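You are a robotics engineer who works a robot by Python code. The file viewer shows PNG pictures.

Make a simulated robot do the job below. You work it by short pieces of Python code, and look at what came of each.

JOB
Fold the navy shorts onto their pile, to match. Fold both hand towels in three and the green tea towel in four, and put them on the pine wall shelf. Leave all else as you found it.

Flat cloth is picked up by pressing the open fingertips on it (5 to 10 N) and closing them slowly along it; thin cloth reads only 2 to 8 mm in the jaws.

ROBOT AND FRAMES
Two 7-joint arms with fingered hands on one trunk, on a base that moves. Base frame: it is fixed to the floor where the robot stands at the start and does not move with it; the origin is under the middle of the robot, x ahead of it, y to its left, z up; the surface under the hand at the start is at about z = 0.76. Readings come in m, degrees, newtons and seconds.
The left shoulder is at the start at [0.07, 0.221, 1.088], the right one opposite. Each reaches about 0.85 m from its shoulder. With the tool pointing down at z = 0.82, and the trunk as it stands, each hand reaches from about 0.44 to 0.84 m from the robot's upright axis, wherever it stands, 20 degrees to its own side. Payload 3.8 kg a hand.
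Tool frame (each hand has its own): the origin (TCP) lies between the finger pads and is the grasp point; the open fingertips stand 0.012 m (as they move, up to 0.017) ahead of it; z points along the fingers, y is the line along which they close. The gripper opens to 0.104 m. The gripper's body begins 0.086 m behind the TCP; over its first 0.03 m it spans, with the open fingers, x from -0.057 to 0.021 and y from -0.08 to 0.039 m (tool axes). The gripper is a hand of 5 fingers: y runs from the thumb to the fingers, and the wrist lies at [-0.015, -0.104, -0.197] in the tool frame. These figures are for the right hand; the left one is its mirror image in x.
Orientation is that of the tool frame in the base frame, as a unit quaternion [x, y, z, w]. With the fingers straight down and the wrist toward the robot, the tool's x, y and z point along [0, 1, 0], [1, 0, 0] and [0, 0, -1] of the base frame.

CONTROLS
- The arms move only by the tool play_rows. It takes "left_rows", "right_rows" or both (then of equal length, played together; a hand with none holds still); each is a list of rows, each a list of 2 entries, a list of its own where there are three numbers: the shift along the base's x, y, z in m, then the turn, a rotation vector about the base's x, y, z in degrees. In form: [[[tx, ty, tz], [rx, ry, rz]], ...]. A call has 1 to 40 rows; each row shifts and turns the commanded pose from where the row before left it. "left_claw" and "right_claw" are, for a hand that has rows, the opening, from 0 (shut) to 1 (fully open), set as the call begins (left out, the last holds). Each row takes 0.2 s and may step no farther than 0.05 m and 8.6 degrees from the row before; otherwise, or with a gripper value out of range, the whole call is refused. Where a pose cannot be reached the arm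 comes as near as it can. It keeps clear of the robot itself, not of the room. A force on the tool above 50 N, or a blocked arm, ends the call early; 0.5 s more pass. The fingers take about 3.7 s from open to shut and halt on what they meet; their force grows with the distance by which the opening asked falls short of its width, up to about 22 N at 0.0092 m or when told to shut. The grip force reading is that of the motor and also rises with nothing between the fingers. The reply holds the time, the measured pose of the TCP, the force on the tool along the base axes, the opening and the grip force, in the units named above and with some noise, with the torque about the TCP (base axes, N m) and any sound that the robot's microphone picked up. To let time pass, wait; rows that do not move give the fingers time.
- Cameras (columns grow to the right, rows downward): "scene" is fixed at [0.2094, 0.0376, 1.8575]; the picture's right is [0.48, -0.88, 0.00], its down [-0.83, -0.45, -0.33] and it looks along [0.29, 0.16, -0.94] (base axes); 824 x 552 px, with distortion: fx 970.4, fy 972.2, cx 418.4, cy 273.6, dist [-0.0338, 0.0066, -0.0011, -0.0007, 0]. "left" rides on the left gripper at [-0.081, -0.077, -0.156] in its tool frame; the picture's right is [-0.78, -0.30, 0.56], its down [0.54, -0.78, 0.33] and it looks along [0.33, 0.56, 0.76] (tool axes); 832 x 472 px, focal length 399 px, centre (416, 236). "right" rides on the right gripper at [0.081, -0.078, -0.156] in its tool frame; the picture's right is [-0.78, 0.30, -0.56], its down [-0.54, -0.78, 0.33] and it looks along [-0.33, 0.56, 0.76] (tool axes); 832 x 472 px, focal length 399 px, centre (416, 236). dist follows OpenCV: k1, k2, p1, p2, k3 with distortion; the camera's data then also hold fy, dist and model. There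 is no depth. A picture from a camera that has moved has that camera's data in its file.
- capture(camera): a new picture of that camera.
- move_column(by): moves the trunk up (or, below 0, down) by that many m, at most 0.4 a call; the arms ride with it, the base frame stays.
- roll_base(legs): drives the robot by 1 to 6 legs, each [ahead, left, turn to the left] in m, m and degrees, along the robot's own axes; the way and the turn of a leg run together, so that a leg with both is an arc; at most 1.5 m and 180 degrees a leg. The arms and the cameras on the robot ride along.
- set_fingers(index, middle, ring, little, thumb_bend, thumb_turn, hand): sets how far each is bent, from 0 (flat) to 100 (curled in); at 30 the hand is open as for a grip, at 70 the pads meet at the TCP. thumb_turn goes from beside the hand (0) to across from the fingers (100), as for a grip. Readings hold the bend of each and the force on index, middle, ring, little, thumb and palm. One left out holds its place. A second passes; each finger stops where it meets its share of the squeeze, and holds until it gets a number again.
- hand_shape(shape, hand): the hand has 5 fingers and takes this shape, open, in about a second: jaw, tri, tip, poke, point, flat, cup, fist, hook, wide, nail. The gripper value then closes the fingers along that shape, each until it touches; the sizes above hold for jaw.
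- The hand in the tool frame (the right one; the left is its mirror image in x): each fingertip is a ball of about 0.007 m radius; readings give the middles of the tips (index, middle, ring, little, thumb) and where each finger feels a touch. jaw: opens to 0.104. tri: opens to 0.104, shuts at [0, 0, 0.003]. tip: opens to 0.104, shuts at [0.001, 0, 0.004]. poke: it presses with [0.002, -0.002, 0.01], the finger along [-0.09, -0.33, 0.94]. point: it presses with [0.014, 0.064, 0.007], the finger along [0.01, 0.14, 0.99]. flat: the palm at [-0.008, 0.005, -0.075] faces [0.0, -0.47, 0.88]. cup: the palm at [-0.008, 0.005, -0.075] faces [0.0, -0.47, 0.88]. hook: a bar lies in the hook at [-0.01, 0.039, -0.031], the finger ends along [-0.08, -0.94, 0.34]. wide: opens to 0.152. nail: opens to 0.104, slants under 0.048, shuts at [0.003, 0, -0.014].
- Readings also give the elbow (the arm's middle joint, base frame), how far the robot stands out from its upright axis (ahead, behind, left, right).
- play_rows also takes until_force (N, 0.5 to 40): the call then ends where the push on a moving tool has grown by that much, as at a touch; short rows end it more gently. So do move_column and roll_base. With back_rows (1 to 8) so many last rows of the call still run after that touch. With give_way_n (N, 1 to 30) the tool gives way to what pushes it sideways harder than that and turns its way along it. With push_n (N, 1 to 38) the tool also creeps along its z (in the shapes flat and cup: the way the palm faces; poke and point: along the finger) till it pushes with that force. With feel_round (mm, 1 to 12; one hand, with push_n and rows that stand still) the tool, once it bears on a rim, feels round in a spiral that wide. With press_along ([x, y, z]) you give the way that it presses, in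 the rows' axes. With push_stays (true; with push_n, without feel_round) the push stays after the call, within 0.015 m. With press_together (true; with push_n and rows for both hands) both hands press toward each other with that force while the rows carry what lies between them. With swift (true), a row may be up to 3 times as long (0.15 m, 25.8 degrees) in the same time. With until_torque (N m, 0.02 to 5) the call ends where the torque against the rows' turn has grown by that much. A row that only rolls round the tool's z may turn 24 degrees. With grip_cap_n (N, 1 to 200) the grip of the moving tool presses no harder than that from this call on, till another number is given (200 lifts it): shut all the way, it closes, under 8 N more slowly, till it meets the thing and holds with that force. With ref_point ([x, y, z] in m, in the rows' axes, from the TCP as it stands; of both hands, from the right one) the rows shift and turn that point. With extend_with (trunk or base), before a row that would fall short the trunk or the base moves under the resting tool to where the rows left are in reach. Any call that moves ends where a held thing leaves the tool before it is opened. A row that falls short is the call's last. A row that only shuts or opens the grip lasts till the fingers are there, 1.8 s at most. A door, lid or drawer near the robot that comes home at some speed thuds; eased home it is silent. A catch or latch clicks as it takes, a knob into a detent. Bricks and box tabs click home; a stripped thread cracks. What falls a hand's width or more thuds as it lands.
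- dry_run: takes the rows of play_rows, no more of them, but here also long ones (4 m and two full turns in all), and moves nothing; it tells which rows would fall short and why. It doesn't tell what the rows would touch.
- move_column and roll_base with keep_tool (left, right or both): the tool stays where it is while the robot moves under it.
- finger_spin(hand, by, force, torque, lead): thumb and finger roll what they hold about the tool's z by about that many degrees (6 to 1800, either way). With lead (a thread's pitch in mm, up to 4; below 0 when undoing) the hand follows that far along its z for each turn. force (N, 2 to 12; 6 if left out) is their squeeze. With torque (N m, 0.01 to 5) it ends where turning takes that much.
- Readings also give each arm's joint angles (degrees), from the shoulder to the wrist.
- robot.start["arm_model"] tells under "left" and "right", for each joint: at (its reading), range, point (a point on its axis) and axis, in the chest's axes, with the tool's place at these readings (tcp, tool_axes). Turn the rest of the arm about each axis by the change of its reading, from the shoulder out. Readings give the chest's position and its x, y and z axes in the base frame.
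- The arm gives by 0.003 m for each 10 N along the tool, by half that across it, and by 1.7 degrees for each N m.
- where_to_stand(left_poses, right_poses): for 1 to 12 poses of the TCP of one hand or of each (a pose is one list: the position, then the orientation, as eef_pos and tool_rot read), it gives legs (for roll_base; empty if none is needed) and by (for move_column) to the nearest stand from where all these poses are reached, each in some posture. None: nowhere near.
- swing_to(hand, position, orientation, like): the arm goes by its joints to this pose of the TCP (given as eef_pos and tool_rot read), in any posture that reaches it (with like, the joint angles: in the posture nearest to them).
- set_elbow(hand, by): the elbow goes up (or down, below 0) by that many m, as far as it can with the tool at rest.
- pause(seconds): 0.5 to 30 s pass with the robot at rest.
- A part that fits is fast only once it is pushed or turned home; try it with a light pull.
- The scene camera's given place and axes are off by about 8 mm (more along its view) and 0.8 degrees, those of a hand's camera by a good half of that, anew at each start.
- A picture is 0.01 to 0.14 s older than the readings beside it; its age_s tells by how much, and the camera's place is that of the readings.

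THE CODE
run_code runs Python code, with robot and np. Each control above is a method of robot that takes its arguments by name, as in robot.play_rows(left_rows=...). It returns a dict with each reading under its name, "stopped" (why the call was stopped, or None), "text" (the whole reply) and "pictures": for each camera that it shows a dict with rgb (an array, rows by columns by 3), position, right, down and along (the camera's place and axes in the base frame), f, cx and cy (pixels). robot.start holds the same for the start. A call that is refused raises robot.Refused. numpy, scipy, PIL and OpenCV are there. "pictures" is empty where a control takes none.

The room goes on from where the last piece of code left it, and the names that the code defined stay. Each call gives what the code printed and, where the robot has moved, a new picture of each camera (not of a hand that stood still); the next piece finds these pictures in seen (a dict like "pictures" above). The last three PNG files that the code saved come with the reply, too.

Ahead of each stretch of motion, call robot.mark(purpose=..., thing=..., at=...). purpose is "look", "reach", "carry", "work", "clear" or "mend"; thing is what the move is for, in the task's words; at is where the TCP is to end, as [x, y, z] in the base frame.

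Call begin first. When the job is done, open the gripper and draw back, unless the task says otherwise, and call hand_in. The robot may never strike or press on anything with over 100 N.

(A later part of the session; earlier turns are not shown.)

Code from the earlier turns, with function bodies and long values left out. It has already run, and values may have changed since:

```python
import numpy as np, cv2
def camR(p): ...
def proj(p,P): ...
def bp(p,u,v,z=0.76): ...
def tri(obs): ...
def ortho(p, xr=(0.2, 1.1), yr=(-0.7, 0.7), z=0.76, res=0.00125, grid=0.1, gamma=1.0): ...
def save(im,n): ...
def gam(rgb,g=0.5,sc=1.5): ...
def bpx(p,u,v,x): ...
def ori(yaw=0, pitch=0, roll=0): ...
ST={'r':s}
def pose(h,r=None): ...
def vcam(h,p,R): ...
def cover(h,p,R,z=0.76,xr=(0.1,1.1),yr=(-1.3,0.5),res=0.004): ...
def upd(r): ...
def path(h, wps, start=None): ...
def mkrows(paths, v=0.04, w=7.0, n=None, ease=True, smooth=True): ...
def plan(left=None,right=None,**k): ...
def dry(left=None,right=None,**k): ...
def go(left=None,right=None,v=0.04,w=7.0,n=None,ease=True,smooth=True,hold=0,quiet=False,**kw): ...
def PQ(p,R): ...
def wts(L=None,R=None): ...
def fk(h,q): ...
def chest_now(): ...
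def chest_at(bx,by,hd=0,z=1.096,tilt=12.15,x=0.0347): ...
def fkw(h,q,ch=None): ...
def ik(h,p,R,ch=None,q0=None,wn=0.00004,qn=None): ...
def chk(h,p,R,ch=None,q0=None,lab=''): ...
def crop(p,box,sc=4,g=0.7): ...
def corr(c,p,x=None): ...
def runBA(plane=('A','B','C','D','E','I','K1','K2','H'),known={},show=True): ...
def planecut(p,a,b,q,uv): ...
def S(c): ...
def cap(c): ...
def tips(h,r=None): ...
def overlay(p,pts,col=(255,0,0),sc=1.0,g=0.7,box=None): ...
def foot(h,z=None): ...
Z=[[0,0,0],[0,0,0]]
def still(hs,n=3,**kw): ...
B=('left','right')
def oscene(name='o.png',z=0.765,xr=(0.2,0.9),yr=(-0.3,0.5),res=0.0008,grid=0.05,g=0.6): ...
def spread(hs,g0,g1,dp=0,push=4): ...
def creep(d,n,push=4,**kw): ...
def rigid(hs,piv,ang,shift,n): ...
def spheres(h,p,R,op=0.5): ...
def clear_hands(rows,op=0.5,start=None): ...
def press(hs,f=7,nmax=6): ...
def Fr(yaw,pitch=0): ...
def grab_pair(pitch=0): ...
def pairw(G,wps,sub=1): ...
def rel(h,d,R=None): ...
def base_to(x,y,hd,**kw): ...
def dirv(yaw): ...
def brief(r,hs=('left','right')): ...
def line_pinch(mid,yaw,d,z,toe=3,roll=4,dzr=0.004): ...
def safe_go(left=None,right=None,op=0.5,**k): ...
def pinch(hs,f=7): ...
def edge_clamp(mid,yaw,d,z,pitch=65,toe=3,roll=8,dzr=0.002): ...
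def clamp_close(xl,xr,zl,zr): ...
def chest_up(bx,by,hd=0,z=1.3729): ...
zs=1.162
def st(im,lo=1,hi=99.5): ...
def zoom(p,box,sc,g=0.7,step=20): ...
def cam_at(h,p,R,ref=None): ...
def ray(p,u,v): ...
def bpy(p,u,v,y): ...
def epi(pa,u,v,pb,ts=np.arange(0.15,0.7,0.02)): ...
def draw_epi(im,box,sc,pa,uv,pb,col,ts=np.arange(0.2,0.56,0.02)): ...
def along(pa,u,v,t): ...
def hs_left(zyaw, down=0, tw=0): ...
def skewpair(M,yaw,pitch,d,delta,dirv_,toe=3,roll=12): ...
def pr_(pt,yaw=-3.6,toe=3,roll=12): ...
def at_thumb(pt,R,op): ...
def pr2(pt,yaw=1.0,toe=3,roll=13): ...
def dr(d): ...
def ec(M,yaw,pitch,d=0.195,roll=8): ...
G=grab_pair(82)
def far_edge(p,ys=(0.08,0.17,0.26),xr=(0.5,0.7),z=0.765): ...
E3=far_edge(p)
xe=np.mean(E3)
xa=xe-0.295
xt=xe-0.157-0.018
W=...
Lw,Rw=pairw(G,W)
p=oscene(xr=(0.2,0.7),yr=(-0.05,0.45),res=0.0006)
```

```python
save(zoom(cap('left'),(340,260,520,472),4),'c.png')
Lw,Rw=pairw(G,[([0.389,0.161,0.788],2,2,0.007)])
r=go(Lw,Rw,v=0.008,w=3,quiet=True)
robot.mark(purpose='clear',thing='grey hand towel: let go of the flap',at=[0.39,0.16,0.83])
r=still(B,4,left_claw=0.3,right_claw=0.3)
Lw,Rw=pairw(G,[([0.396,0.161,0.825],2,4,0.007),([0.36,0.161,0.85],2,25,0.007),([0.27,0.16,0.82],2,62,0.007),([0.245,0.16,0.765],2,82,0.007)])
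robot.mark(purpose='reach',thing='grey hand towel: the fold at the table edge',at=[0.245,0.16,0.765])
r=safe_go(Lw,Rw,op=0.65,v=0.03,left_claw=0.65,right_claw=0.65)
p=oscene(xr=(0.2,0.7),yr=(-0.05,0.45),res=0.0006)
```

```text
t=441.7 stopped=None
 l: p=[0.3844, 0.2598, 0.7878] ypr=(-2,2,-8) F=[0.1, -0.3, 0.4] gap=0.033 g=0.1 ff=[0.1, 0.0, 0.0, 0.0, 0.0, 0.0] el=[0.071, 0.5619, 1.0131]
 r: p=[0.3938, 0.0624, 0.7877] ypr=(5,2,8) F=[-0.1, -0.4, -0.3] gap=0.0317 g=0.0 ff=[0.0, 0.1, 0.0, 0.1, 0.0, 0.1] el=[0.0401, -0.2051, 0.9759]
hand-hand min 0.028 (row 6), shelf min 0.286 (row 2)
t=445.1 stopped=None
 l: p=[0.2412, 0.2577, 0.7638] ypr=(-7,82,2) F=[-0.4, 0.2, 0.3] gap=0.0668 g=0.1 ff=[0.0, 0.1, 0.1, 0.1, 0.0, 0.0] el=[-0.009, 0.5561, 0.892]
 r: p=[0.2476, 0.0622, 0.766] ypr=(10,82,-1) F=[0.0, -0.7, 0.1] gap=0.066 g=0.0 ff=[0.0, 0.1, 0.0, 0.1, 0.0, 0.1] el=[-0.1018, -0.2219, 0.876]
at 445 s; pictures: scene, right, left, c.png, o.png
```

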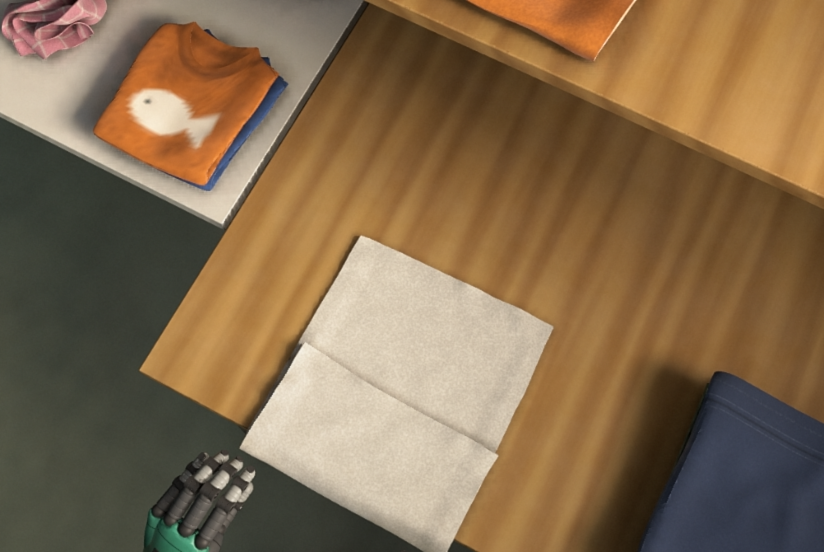

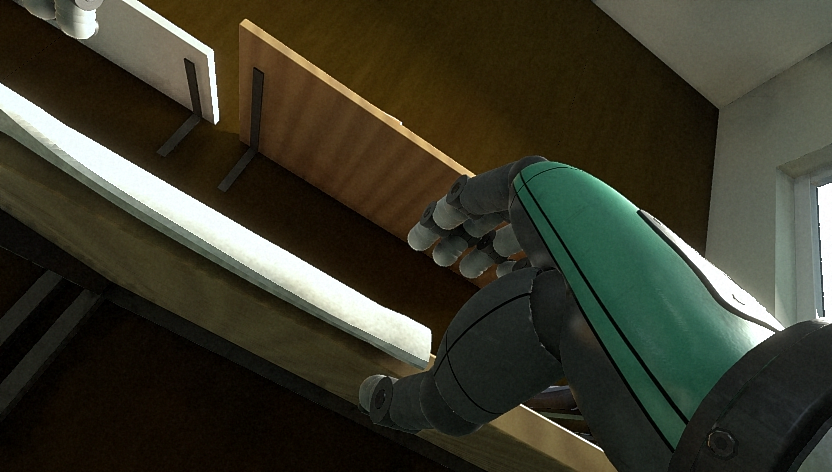

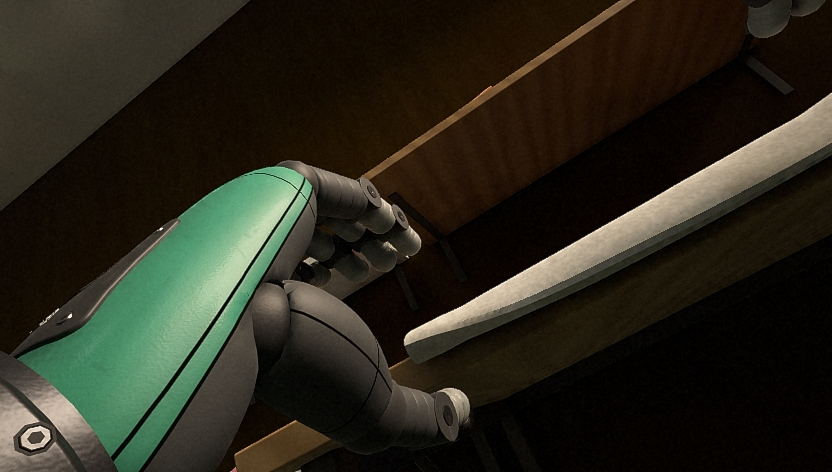

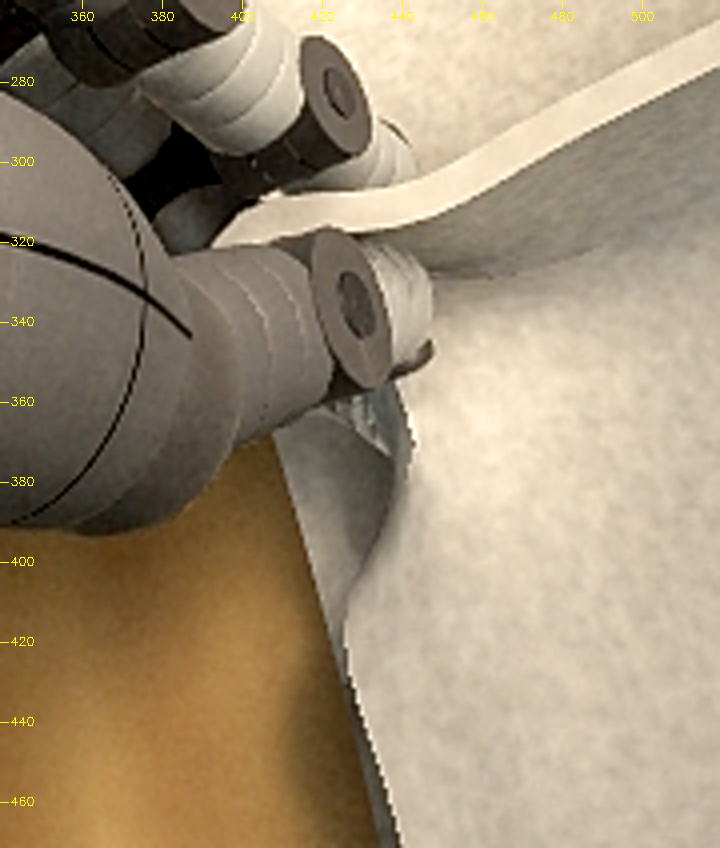

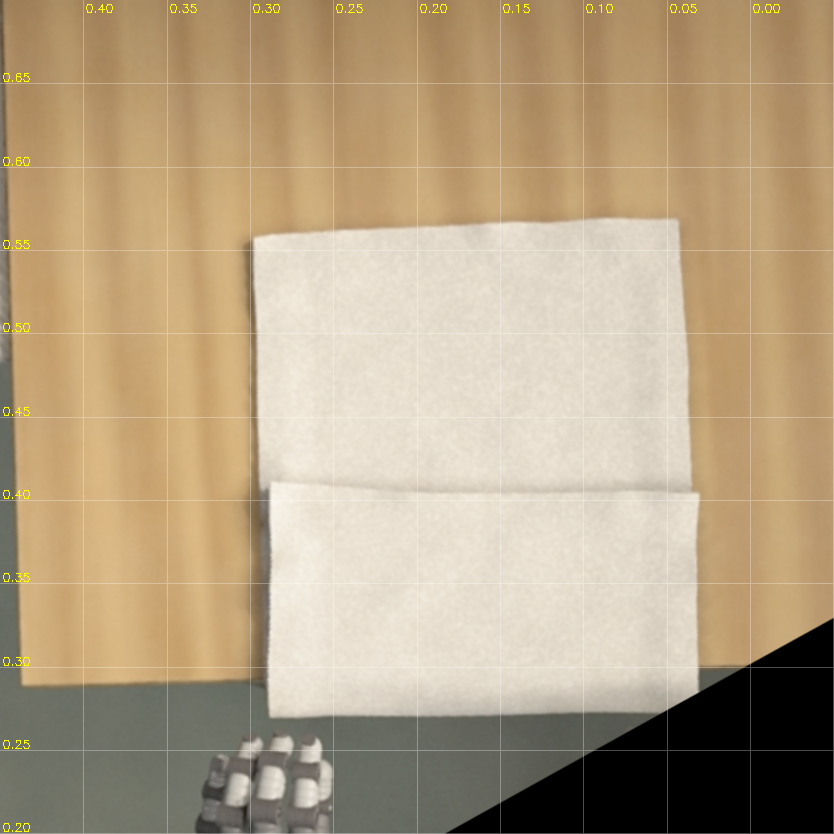

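```python
r=safe_go([([0.2795,0.254,0.759],None)],[([0.2865,0.062,0.759],None)],op=0.65,v=0.018,quiet=True)
up=[[0,0,0.001],[0,0,0]]
rows=[Z]*2+[up]*8+[Z]*3
r=upd(robot.play_rows(left_rows=rows,right_rows=rows,left_claw=0,right_claw=0)); brief(r)
p=oscene(xr=(0.2,0.7),yr=(-0.05,0.45),res=0.0006)
```

```text
hand-hand min 0.023 (row 3), shelf min 0.469 (row 3)
t=451.6 stopped=None
 l: p=[0.2772, 0.2539, 0.768] ypr=(-7,82,2) F=[-2.2, -1.4, 1.6] gap=0.0 g=22.4 ff=[0.0, 0.0, 0.1, 0.1, 0.1, 0.2] el=[0.0009, 0.547, 0.8939]
 r: p=[0.2836, 0.0629, 0.7671] ypr=(10,82,-1) F=[-5.7, 1.9, 0.1] gap=0.0 g=21.9 ff=[0.1, 0.0, 0.0, 0.0, 0.1, 0.0] el=[-0.0859, -0.211, 0.8732]
at 452 s; pictures: scene, right, left, o.png
```

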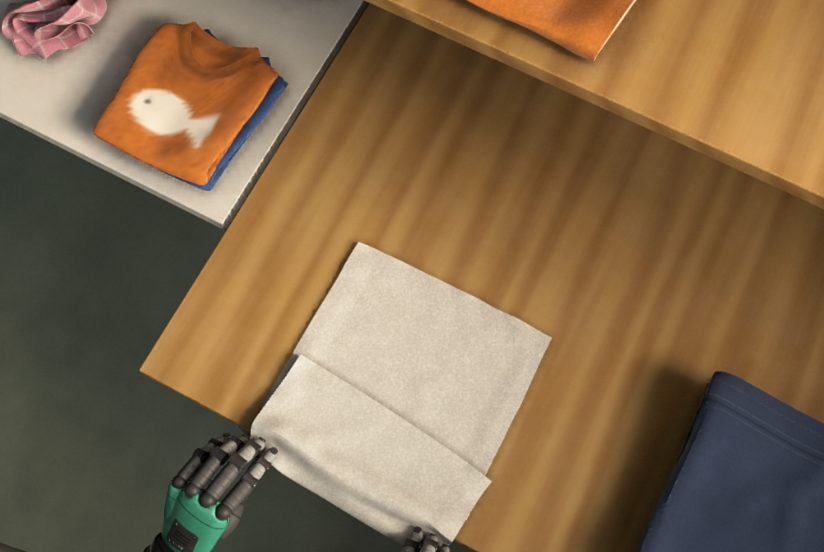

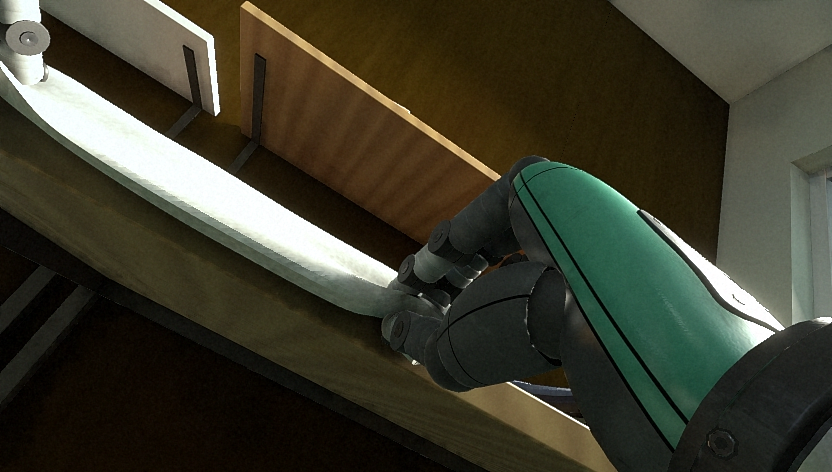

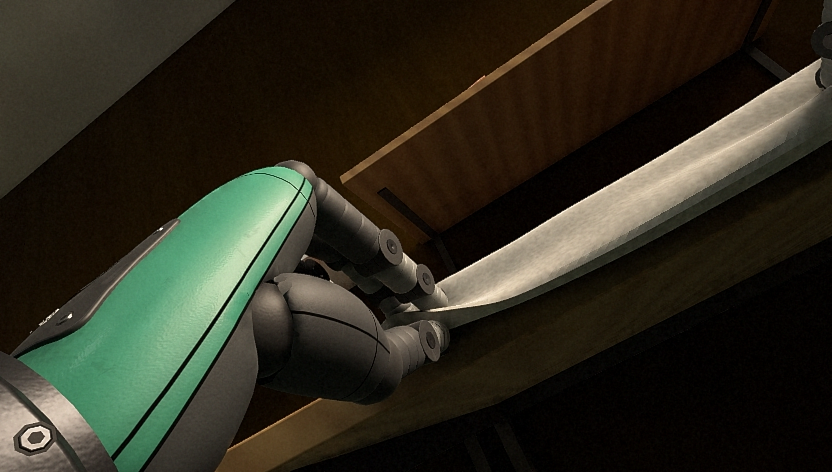

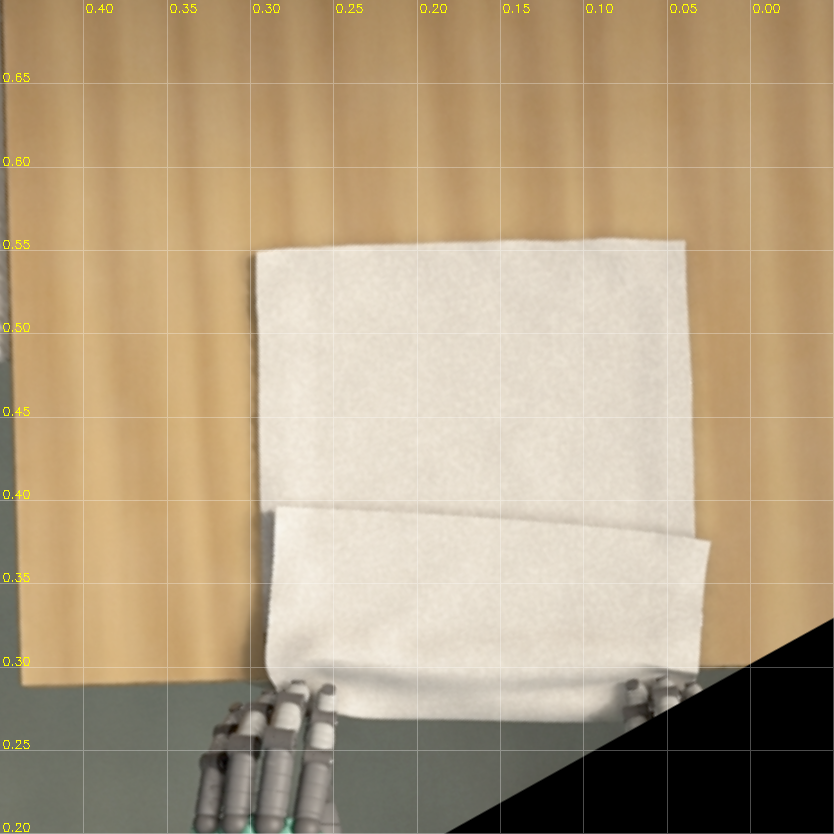

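```python
G=grab_pair(82); print({h:G[h][0].round(4) for h in B})
W=[([0.276,0.158,0.785],1.9,80),([0.30,0.16,0.84],1.9,74),([0.41,0.165,0.97],1.9,60),([0.49,0.17,1.10],1.9,55),([0.528,0.172,1.20],1.9,55)]
Lw,Rw=pairw(G,W)
robot.mark(purpose='carry',thing='grey hand towel to the pine shelf',at=[0.81,-0.045,1.465])
r=safe_go(Lw,Rw,op=0,v=0.035)
r=upd(robot.move_column(by=0.27)); brief(r)
l=cap('left'); rr=cap('right'); p=cap('scene')
```

```text
pair [0.28  0.158 0.768] 1.9 0.1911
{'left': array([0.0004, 0.0956, 0.0001]), 'right': array([-0.0004, -0.0956, -0.0001])}
hand-hand min 0.023 (row 4), shelf min 0.093 (row 14)
t=455.3 stopped=None
 l: p=[0.5281, 0.2673, 1.1995] ypr=(-7,55,-2) F=[-0.1, -1.5, -0.4] gap=0.0 g=21.2 ff=[0.0, 0.0, 0.0, 0.0, 0.0, 0.0] el=[0.093, 0.5371, 1.1318]
 r: p=[0.5352, 0.0769, 1.2001] ypr=(10,55,2) F=[0.1, 1.1, -0.8] gap=0.0 g=22.3 ff=[0.0, 0.0, 0.0, 0.1, 0.1, 0.0] el=[0.091, -0.168, 1.087]
t=459.4 stopped=None
 l: p=[0.5288, 0.2681, 1.4678] ypr=(-6,55,-2) F=[0.5, -1.1, -0.2] gap=0.0 g=22.2 ff=[0.1, 0.1, 0.0, 0.0, 0.2, 0.1] el=[0.0611, 0.446, 1.3301]
 r: p=[0.5357, 0.076, 1.4678] ypr=(10,55,2) F=[0.2, 0.2, -0.5] gap=0.0 g=21.7 ff=[0.1, 0.0, 0.0, 0.0, 0.0, 0.0] el=[0.057, -0.0829, 1.325]
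at 460 s; pictures: scene, right, left
```

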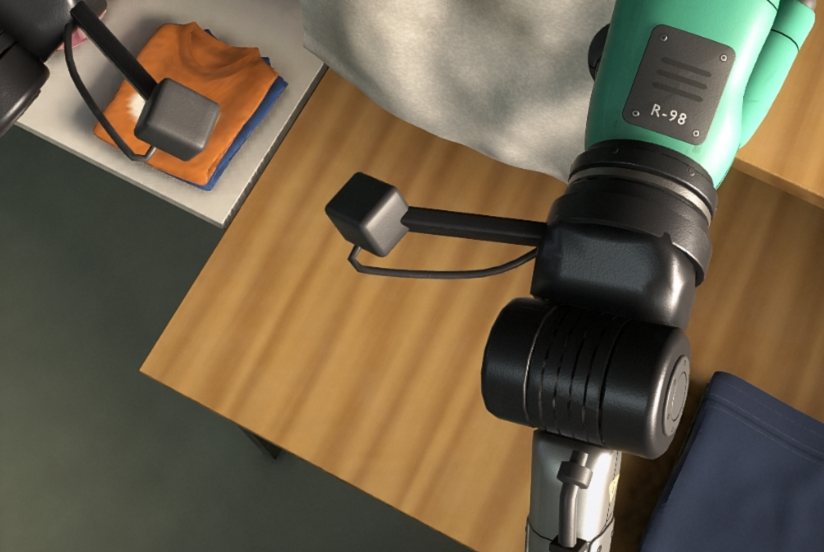

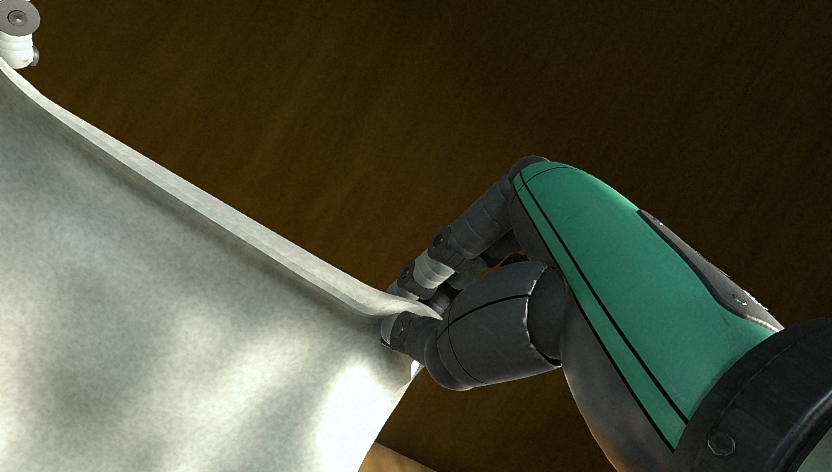

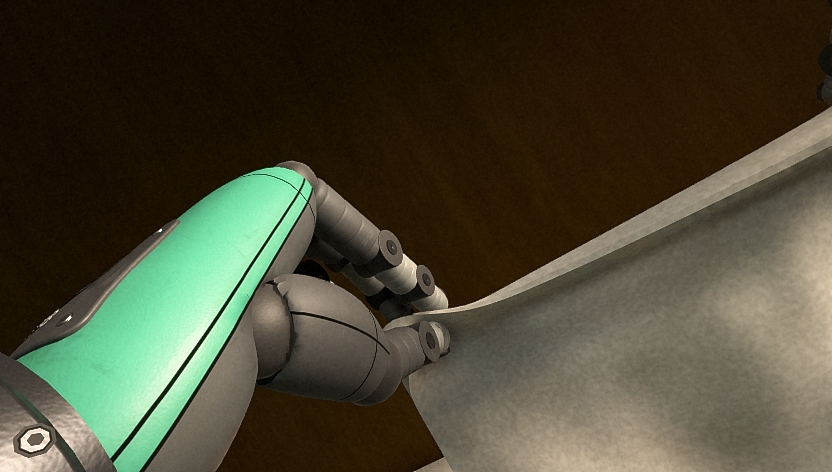

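```python
print(ST['r']['robot x, y, heading'])
r=upd(robot.roll_base(legs=[[0.06,-0.213,0.0],[0.213,-0.002,0.4]])); brief(r); print(r['robot x, y, heading'],r['stands out'])
p=cap('scene')
```

```text
[-0.2359, 0.1901, -0.4]
t=463.7 stopped=None
 l: p=[0.8005, 0.0543, 1.468] ypr=(-7,55,-2) F=[0.5, -0.8, -0.2] gap=0.0 g=21.9 ff=[0.0, 0.0, 0.0, 0.1, 0.0, 0.0] el=[0.3299, 0.2349, 1.331]
 r: p=[0.8077, -0.1374, 1.4679] ypr=(10,55,2) F=[0.2, 0.0, -0.8] gap=0.0 g=22.2 ff=[0.1, 0.1, 0.0, 0.0, 0.0, 0.0] el=[0.327, -0.2947, 1.3262]
[0.0323, -0.0219, -0.3] [0.8, 0.38, 0.35, 0.35]
at 464 s; pictures: scene, right, left
```

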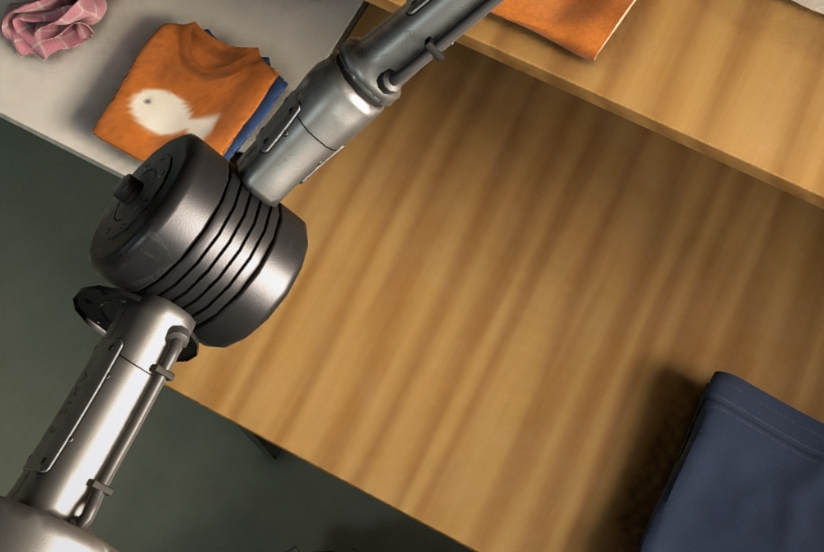

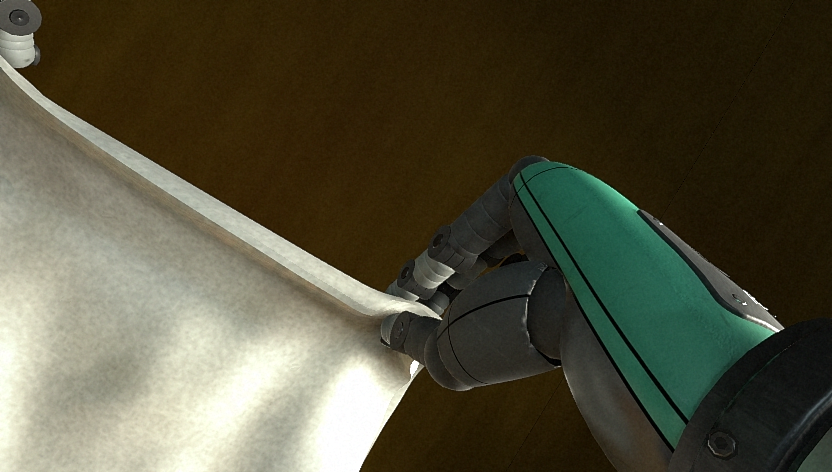

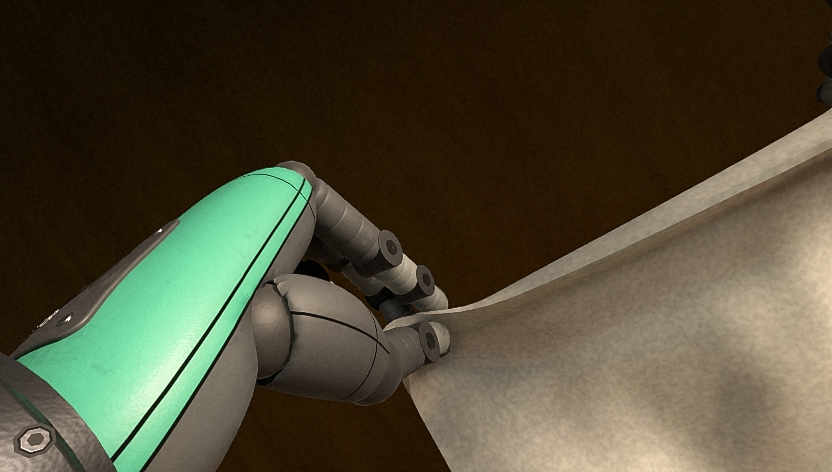

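```python
G=grab_pair(55); print({h:G[h][0].round(4) for h in B})
y0=-0.046
W=[([0.811,y0,zs+0.283],1.8,54),([0.777,y0,zs+0.258],1.8,50),([0.737,y0,zs+0.220],1.8,45),([0.678,y0,zs+0.148],1.8,36),([0.675,y0,zs+0.123],1.8,33),
   ([0.70,y0,zs+0.107],1.8,28),([0.735,y0,zs+0.091],1.8,22),([0.759,y0,zs+0.066],1.8,17),([0.769,y0,zs+0.043],1.8,12)]
Lw,Rw=pairw(G,W)
robot.mark(purpose='work',thing='grey hand towel: close the last fold on the pine shelf',at=[0.77,y0,zs+0.04])
r=safe_go(Lw,Rw,op=0,v=0.018,w=5)
l=cap('left'); rr=cap('right'); p=cap('scene')
save(np.hstack([ortho(q,xr=(0.58,0.9),yr=(-0.23,0.14),z=1.168,res=0.0007,grid=0.05,gamma=0.7) for q in (l,rr,p)]),'o.png')
```

```text
pair [ 0.804 -0.042  1.468] 2.2 0.1918
{'left': array([0.    , 0.0959, 0.    ]), 'right': array([-0.    , -0.0959, -0.    ])}
hand-hand min 0.023 (row 0), shelf min 0.031 (row 21)
t=469.7 stopped=None
 l: p=[0.7623, 0.0502, 1.2066] ypr=(-4,12,-8) F=[0.0, -1.5, -0.1] gap=0.0 g=22.0 ff=[0.0, 0.0, 0.0, 0.0, 0.0, 0.0] el=[0.3239, 0.2121, 1.2942]
 r: p=[0.7682, -0.1411, 1.2068] ypr=(6,12,7) F=[-0.1, 0.7, -0.2] gap=0.0 g=22.3 ff=[0.1, 0.0, 0.0, 0.0, 0.0, 0.0] el=[0.321, -0.2781, 1.292]
at 471 s; pictures: scene, right, left, o.png
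```

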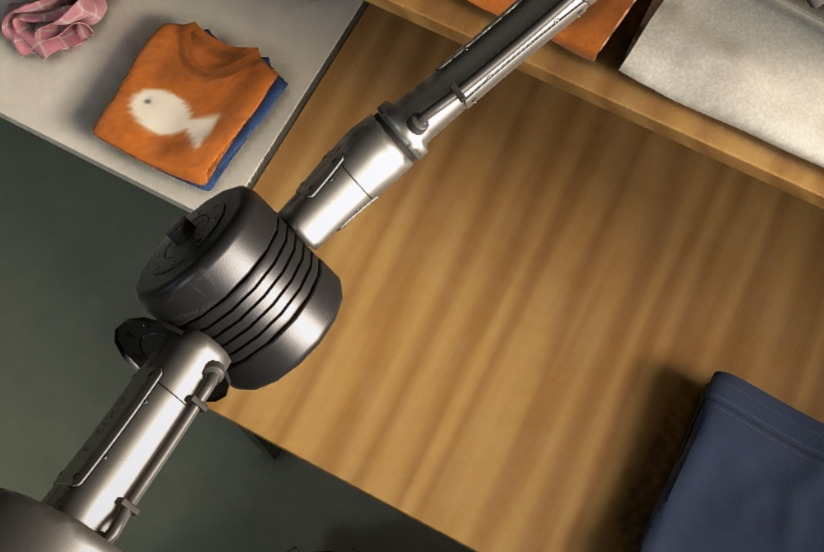

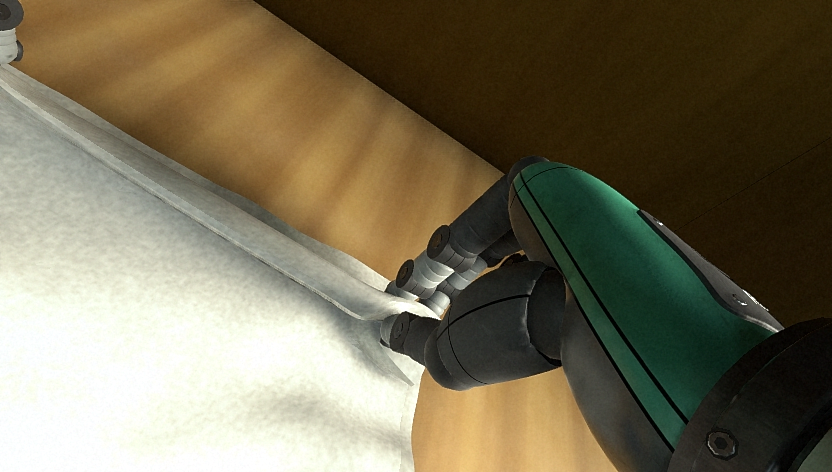

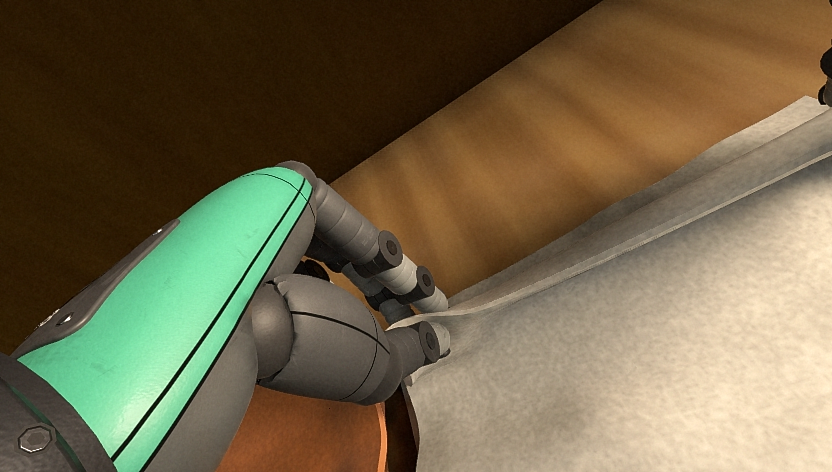

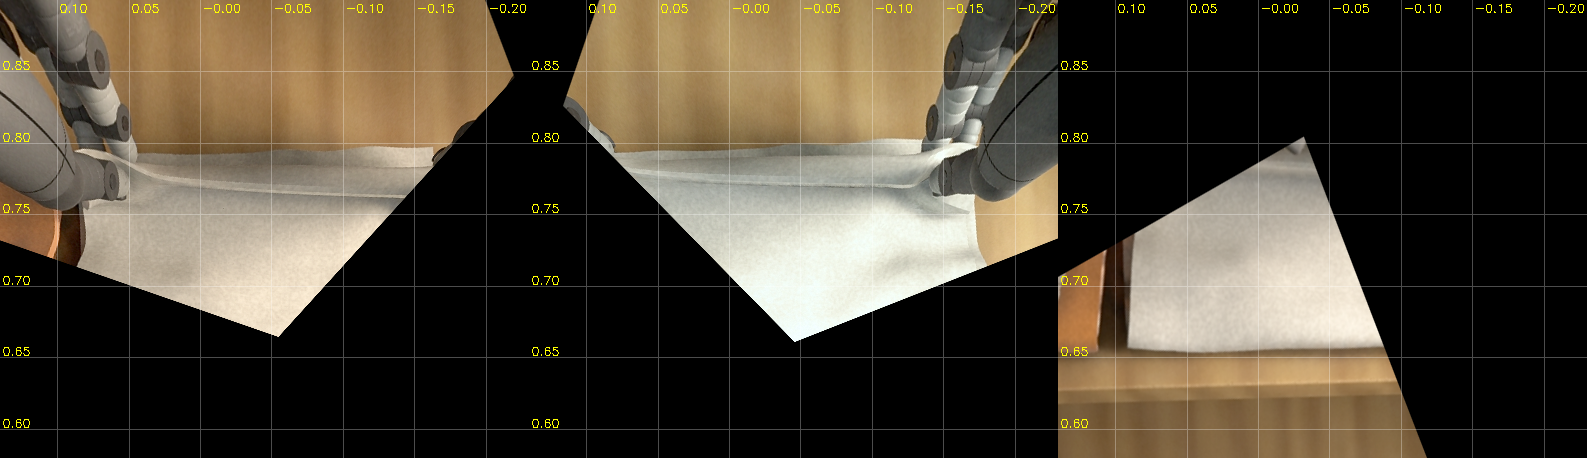

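```python
Lw,Rw=pairw(G,[([0.769,y0,zs+0.031],1.8,6)])
r=safe_go(Lw,Rw,op=0,v=0.008,w=3,quiet=True)
robot.mark(purpose='clear',thing='grey hand towel: let go on the shelf',at=[0.70,y0,1.29])
r=still(B,4,left_claw=0.3,right_claw=0.3)
l=cap('left'); rr=cap('right')
save(np.vstack([gam(l['rgb'],0.8,1),gam(rr['rgb'],1.3,1)]),'h.png')
```

```text
hand-hand min 0.023 (row 3), shelf min 0.019 (row 3)
t=478.1 stopped=None
 l: p=[0.7661, 0.0505, 1.1935] ypr=(-2,6,-8) F=[0.1, -0.2, 0.4] gap=0.033 g=0.1 ff=[0.0, 0.0, 0.0, 0.0, 0.0, 0.0] el=[0.331, 0.1869, 1.3229]
 r: p=[0.7721, -0.1423, 1.1929] ypr=(5,6,7) F=[0.0, -0.3, -0.5] gap=0.026 g=1.5 ff=[0.0, 0.0, 0.0, 0.0, 0.1, 0.0] el=[0.33, -0.253, 1.3251]
at 478 s; pictures: scene, right, left, h.png
```

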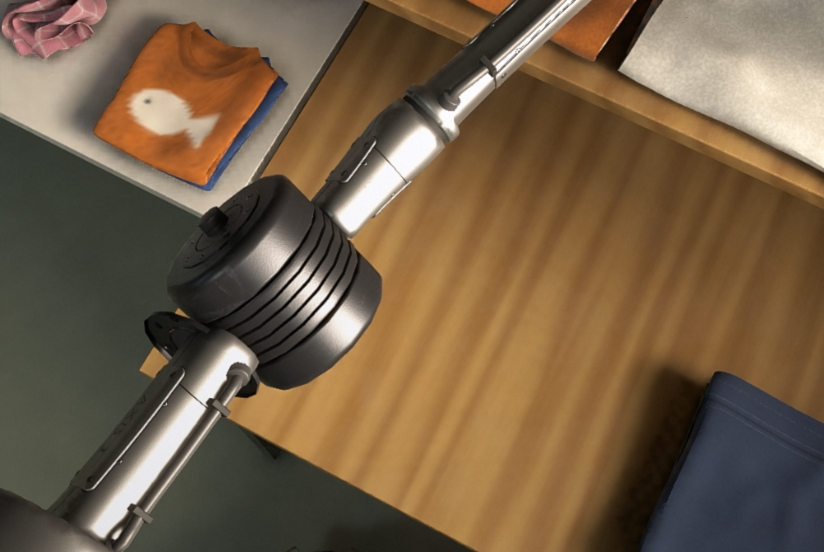

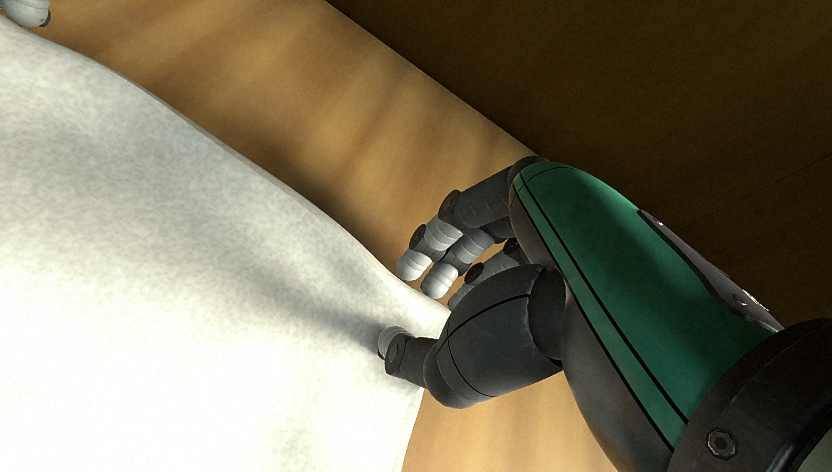

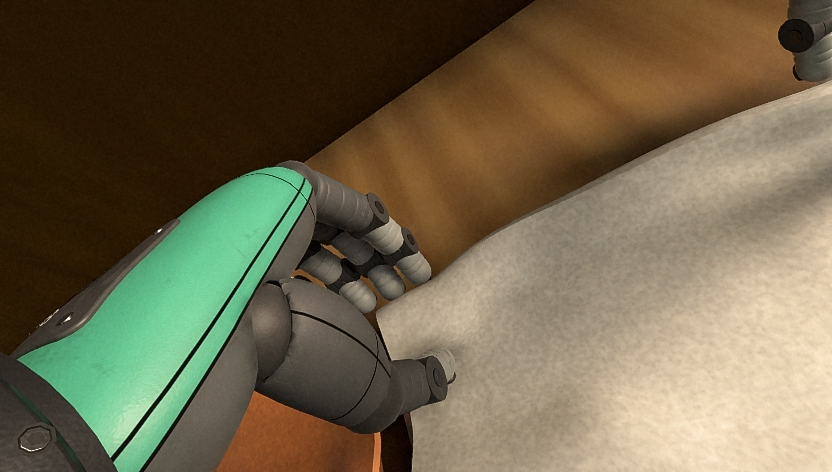

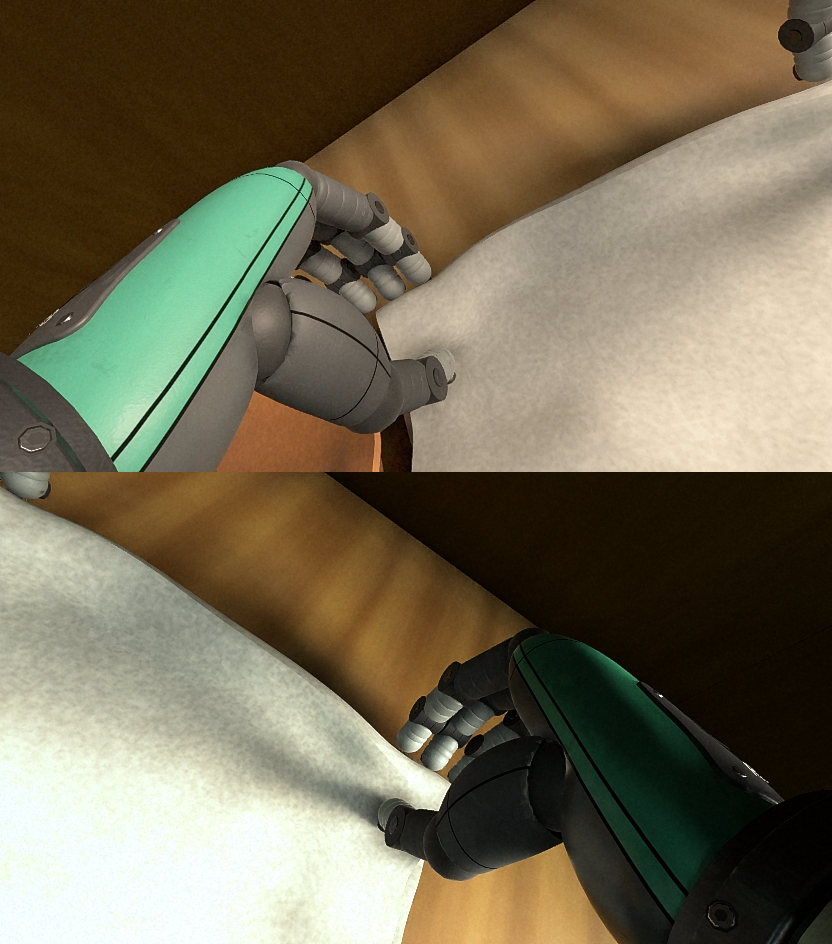

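```python
Lw,Rw=pairw(G,[([0.773,y0,zs+0.07],1.8,9),([0.745,y0,zs+0.105],1.8,12),([0.69,y0,zs+0.115],1.8,10)])
Lw[1]=(Lw[1][0]+[0,0.03,0],Lw[1][1]); Lw[2]=(np.array([0.685,0.125,zs+0.105]),Lw[2][1])
r=safe_go(Lw,Rw,op=0.3,v=0.025)
l=cap('left'); rr=cap('right'); p=cap('scene')
save(np.hstack([ortho(q,xr=(0.58,0.9),yr=(-0.23,0.2),z=1.178,res=0.0007,grid=0.05,gamma=0.8) for q in (l,rr)]),'o.png')
```

```text
hand-hand min 0.022 (row 0), shelf min 0.034 (row 0)
t=480.3 stopped=None
 l: p=[0.685, 0.124, 1.2668] ypr=(-3,10,-8) F=[0.0, -0.3, 0.6] gap=0.033 g=0.0 ff=[0.0, 0.1, 0.0, 0.0, 0.0, 0.1] el=[0.297, 0.2991, 1.271]
 r: p=[0.6935, -0.1427, 1.2767] ypr=(6,10,7) F=[0.0, -0.6, -0.4] gap=0.0322 g=0.0 ff=[0.0, 0.0, 0.0, 0.0, 0.1, 0.0] el=[0.3079, -0.321, 1.2802]
at 480 s; pictures: scene, right, left, o.png
```

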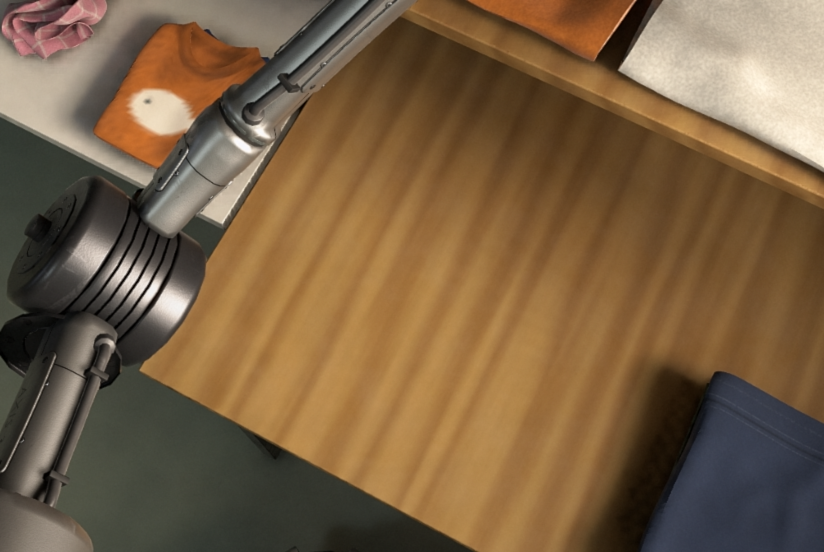

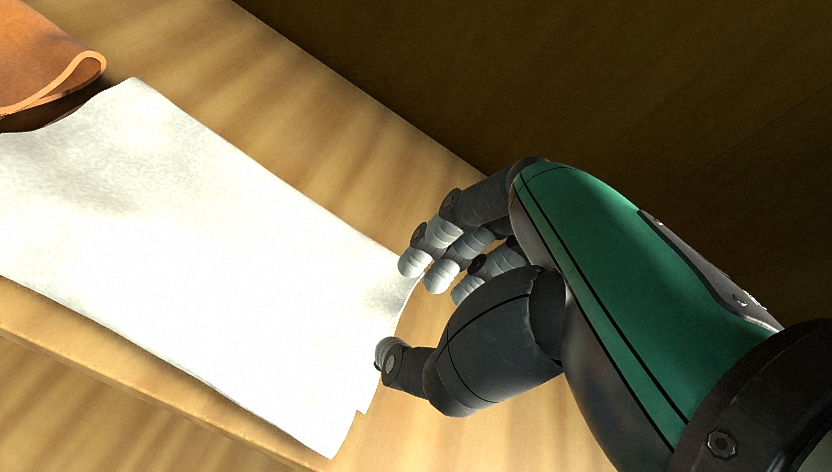

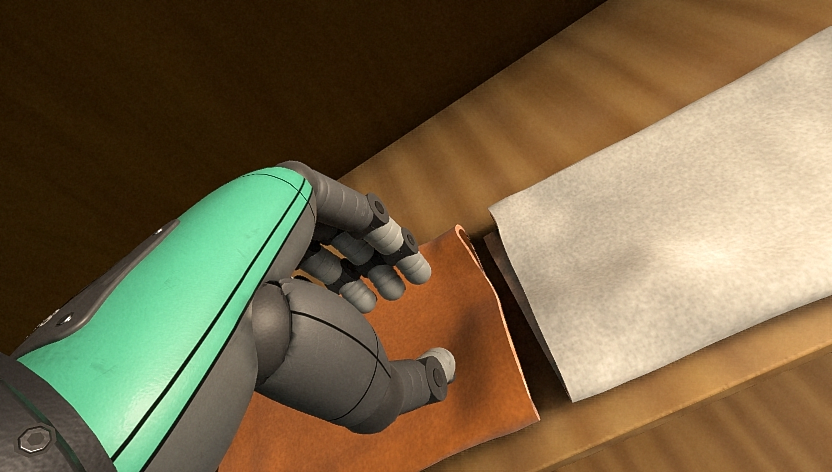

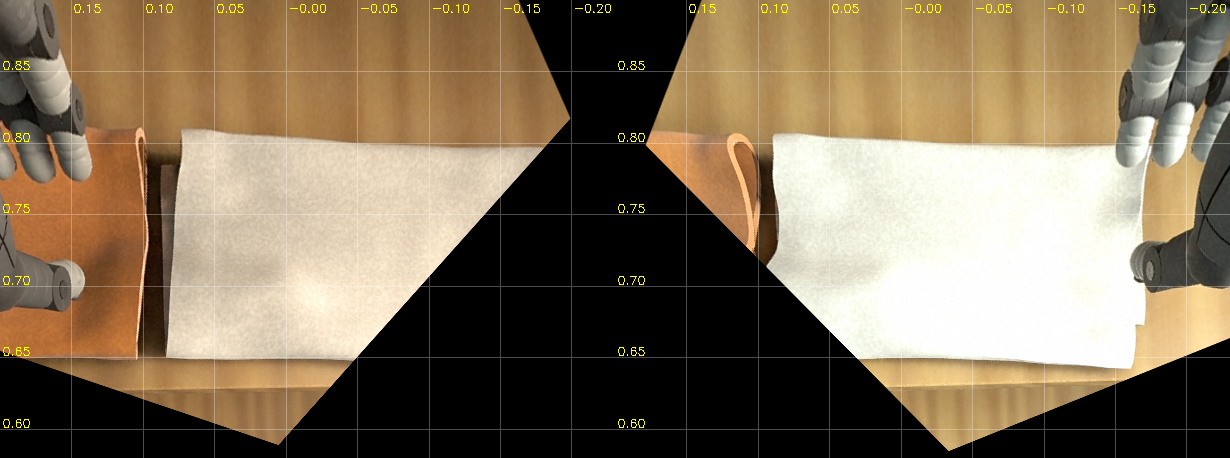

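```python
def avg(c,n=4):
    ps=[cap(c) for _ in range(n)]; q=dict(ps[-1]); q['rgb']=np.mean([x['rgb'] for x in ps],0).astype(np.uint8); return q
l=avg('left'); rr=avg('right')
save(np.hstack([zoom(l,(430,190,610,440),3.6,0.45),cv2.resize(zoom(rr,(0,0,180,200),4.5,0.6),(810,900))]),'c.png')
```

```text
at 480 s; pictures: c.png
```

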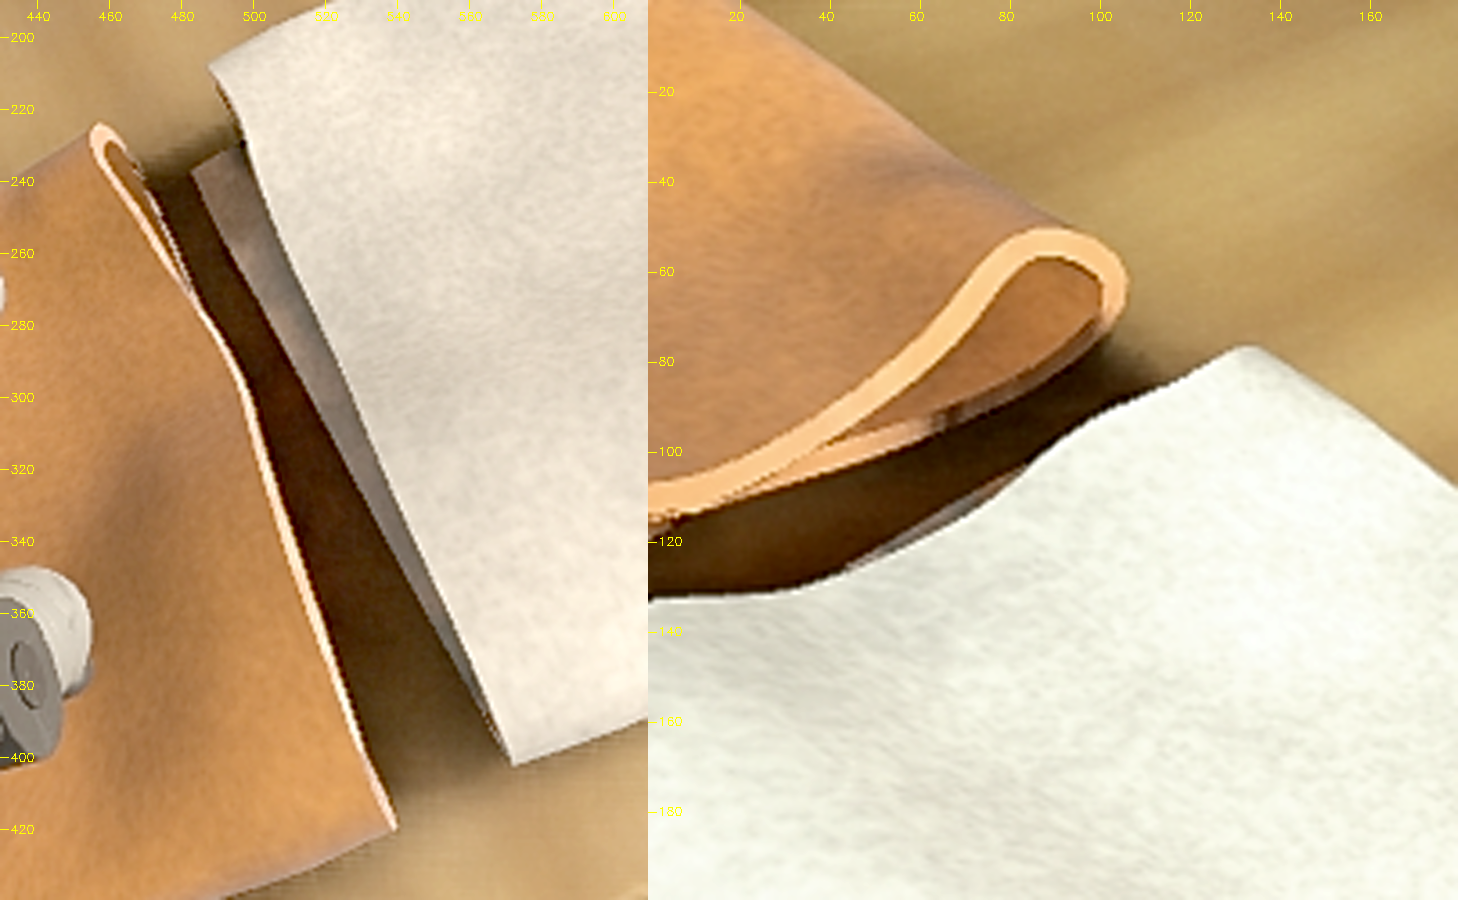

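```python
for P_,o in (([0.66,-0.10,1.28],ori(45,10,7)),([0.68,-0.07,1.28],ori(55,10,0)),([0.70,-0.08,1.27],ori(60,15,0))):
    c=cam_at('right',P_,o,rr); print(np.round(c['position'],2),proj(c,np.array([[0.65,0.107,1.17],[0.81,0.107,1.17]])).round().tolist()); chk('right',P_,o)
robot.mark(purpose='look',thing='orange hand towel, right side',at=[0.67,-0.09,1.28])
r=safe_go(right=[([0.67,-0.085,1.28],ori(42,10,5))],op=0.3,v=0.03)
rr=avg('right'); save(zoom(rr,(0,0,460,300),3,0.55),'c.png')
```

```text
[ 0.54 -0.13  1.43] [[220.0, 131.0], [379.0, 131.0]]
 r [ 0.66 -0.1   1.28] err 0.000 0.0 q [ 67  14 -26  66  59 -82 -16] el [ 0.32 -0.3   1.29] wr [ 0.59 -0.22  1.45]
[ 0.55 -0.11  1.42] [[235.0, 135.0], [398.0, 165.0]]
 r [ 0.68 -0.07  1.28] err 0.000 0.0 q [ 73   7 -26  54  58 -81 -32] el [ 0.33 -0.27  1.31] wr [ 0.61 -0.19  1.46]
[ 0.57 -0.14  1.4 ] [[221.0, 127.0], [388.0, 175.0]]
 r [ 0.7  -0.08  1.27] err 0.000 0.0 q [ 74   5 -19  43  60 -78 -45] el [ 0.33 -0.26  1.32] wr [ 0.64 -0.22  1.43]
hand-hand min 0.101 (row 0), shelf min 0.093 (row 0)
t=482.1 stopped=None
 r: p=[0.6697, -0.0844, 1.2804] ypr=(42,10,5) F=[0.1, -0.8, -0.5] gap=0.0322 g=0.0 ff=[0.0, 0.0, 0.1, 0.0, 0.1, 0.0] el=[0.318, -0.3011, 1.295]
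at 482 s; pictures: scene, right, c.png
```

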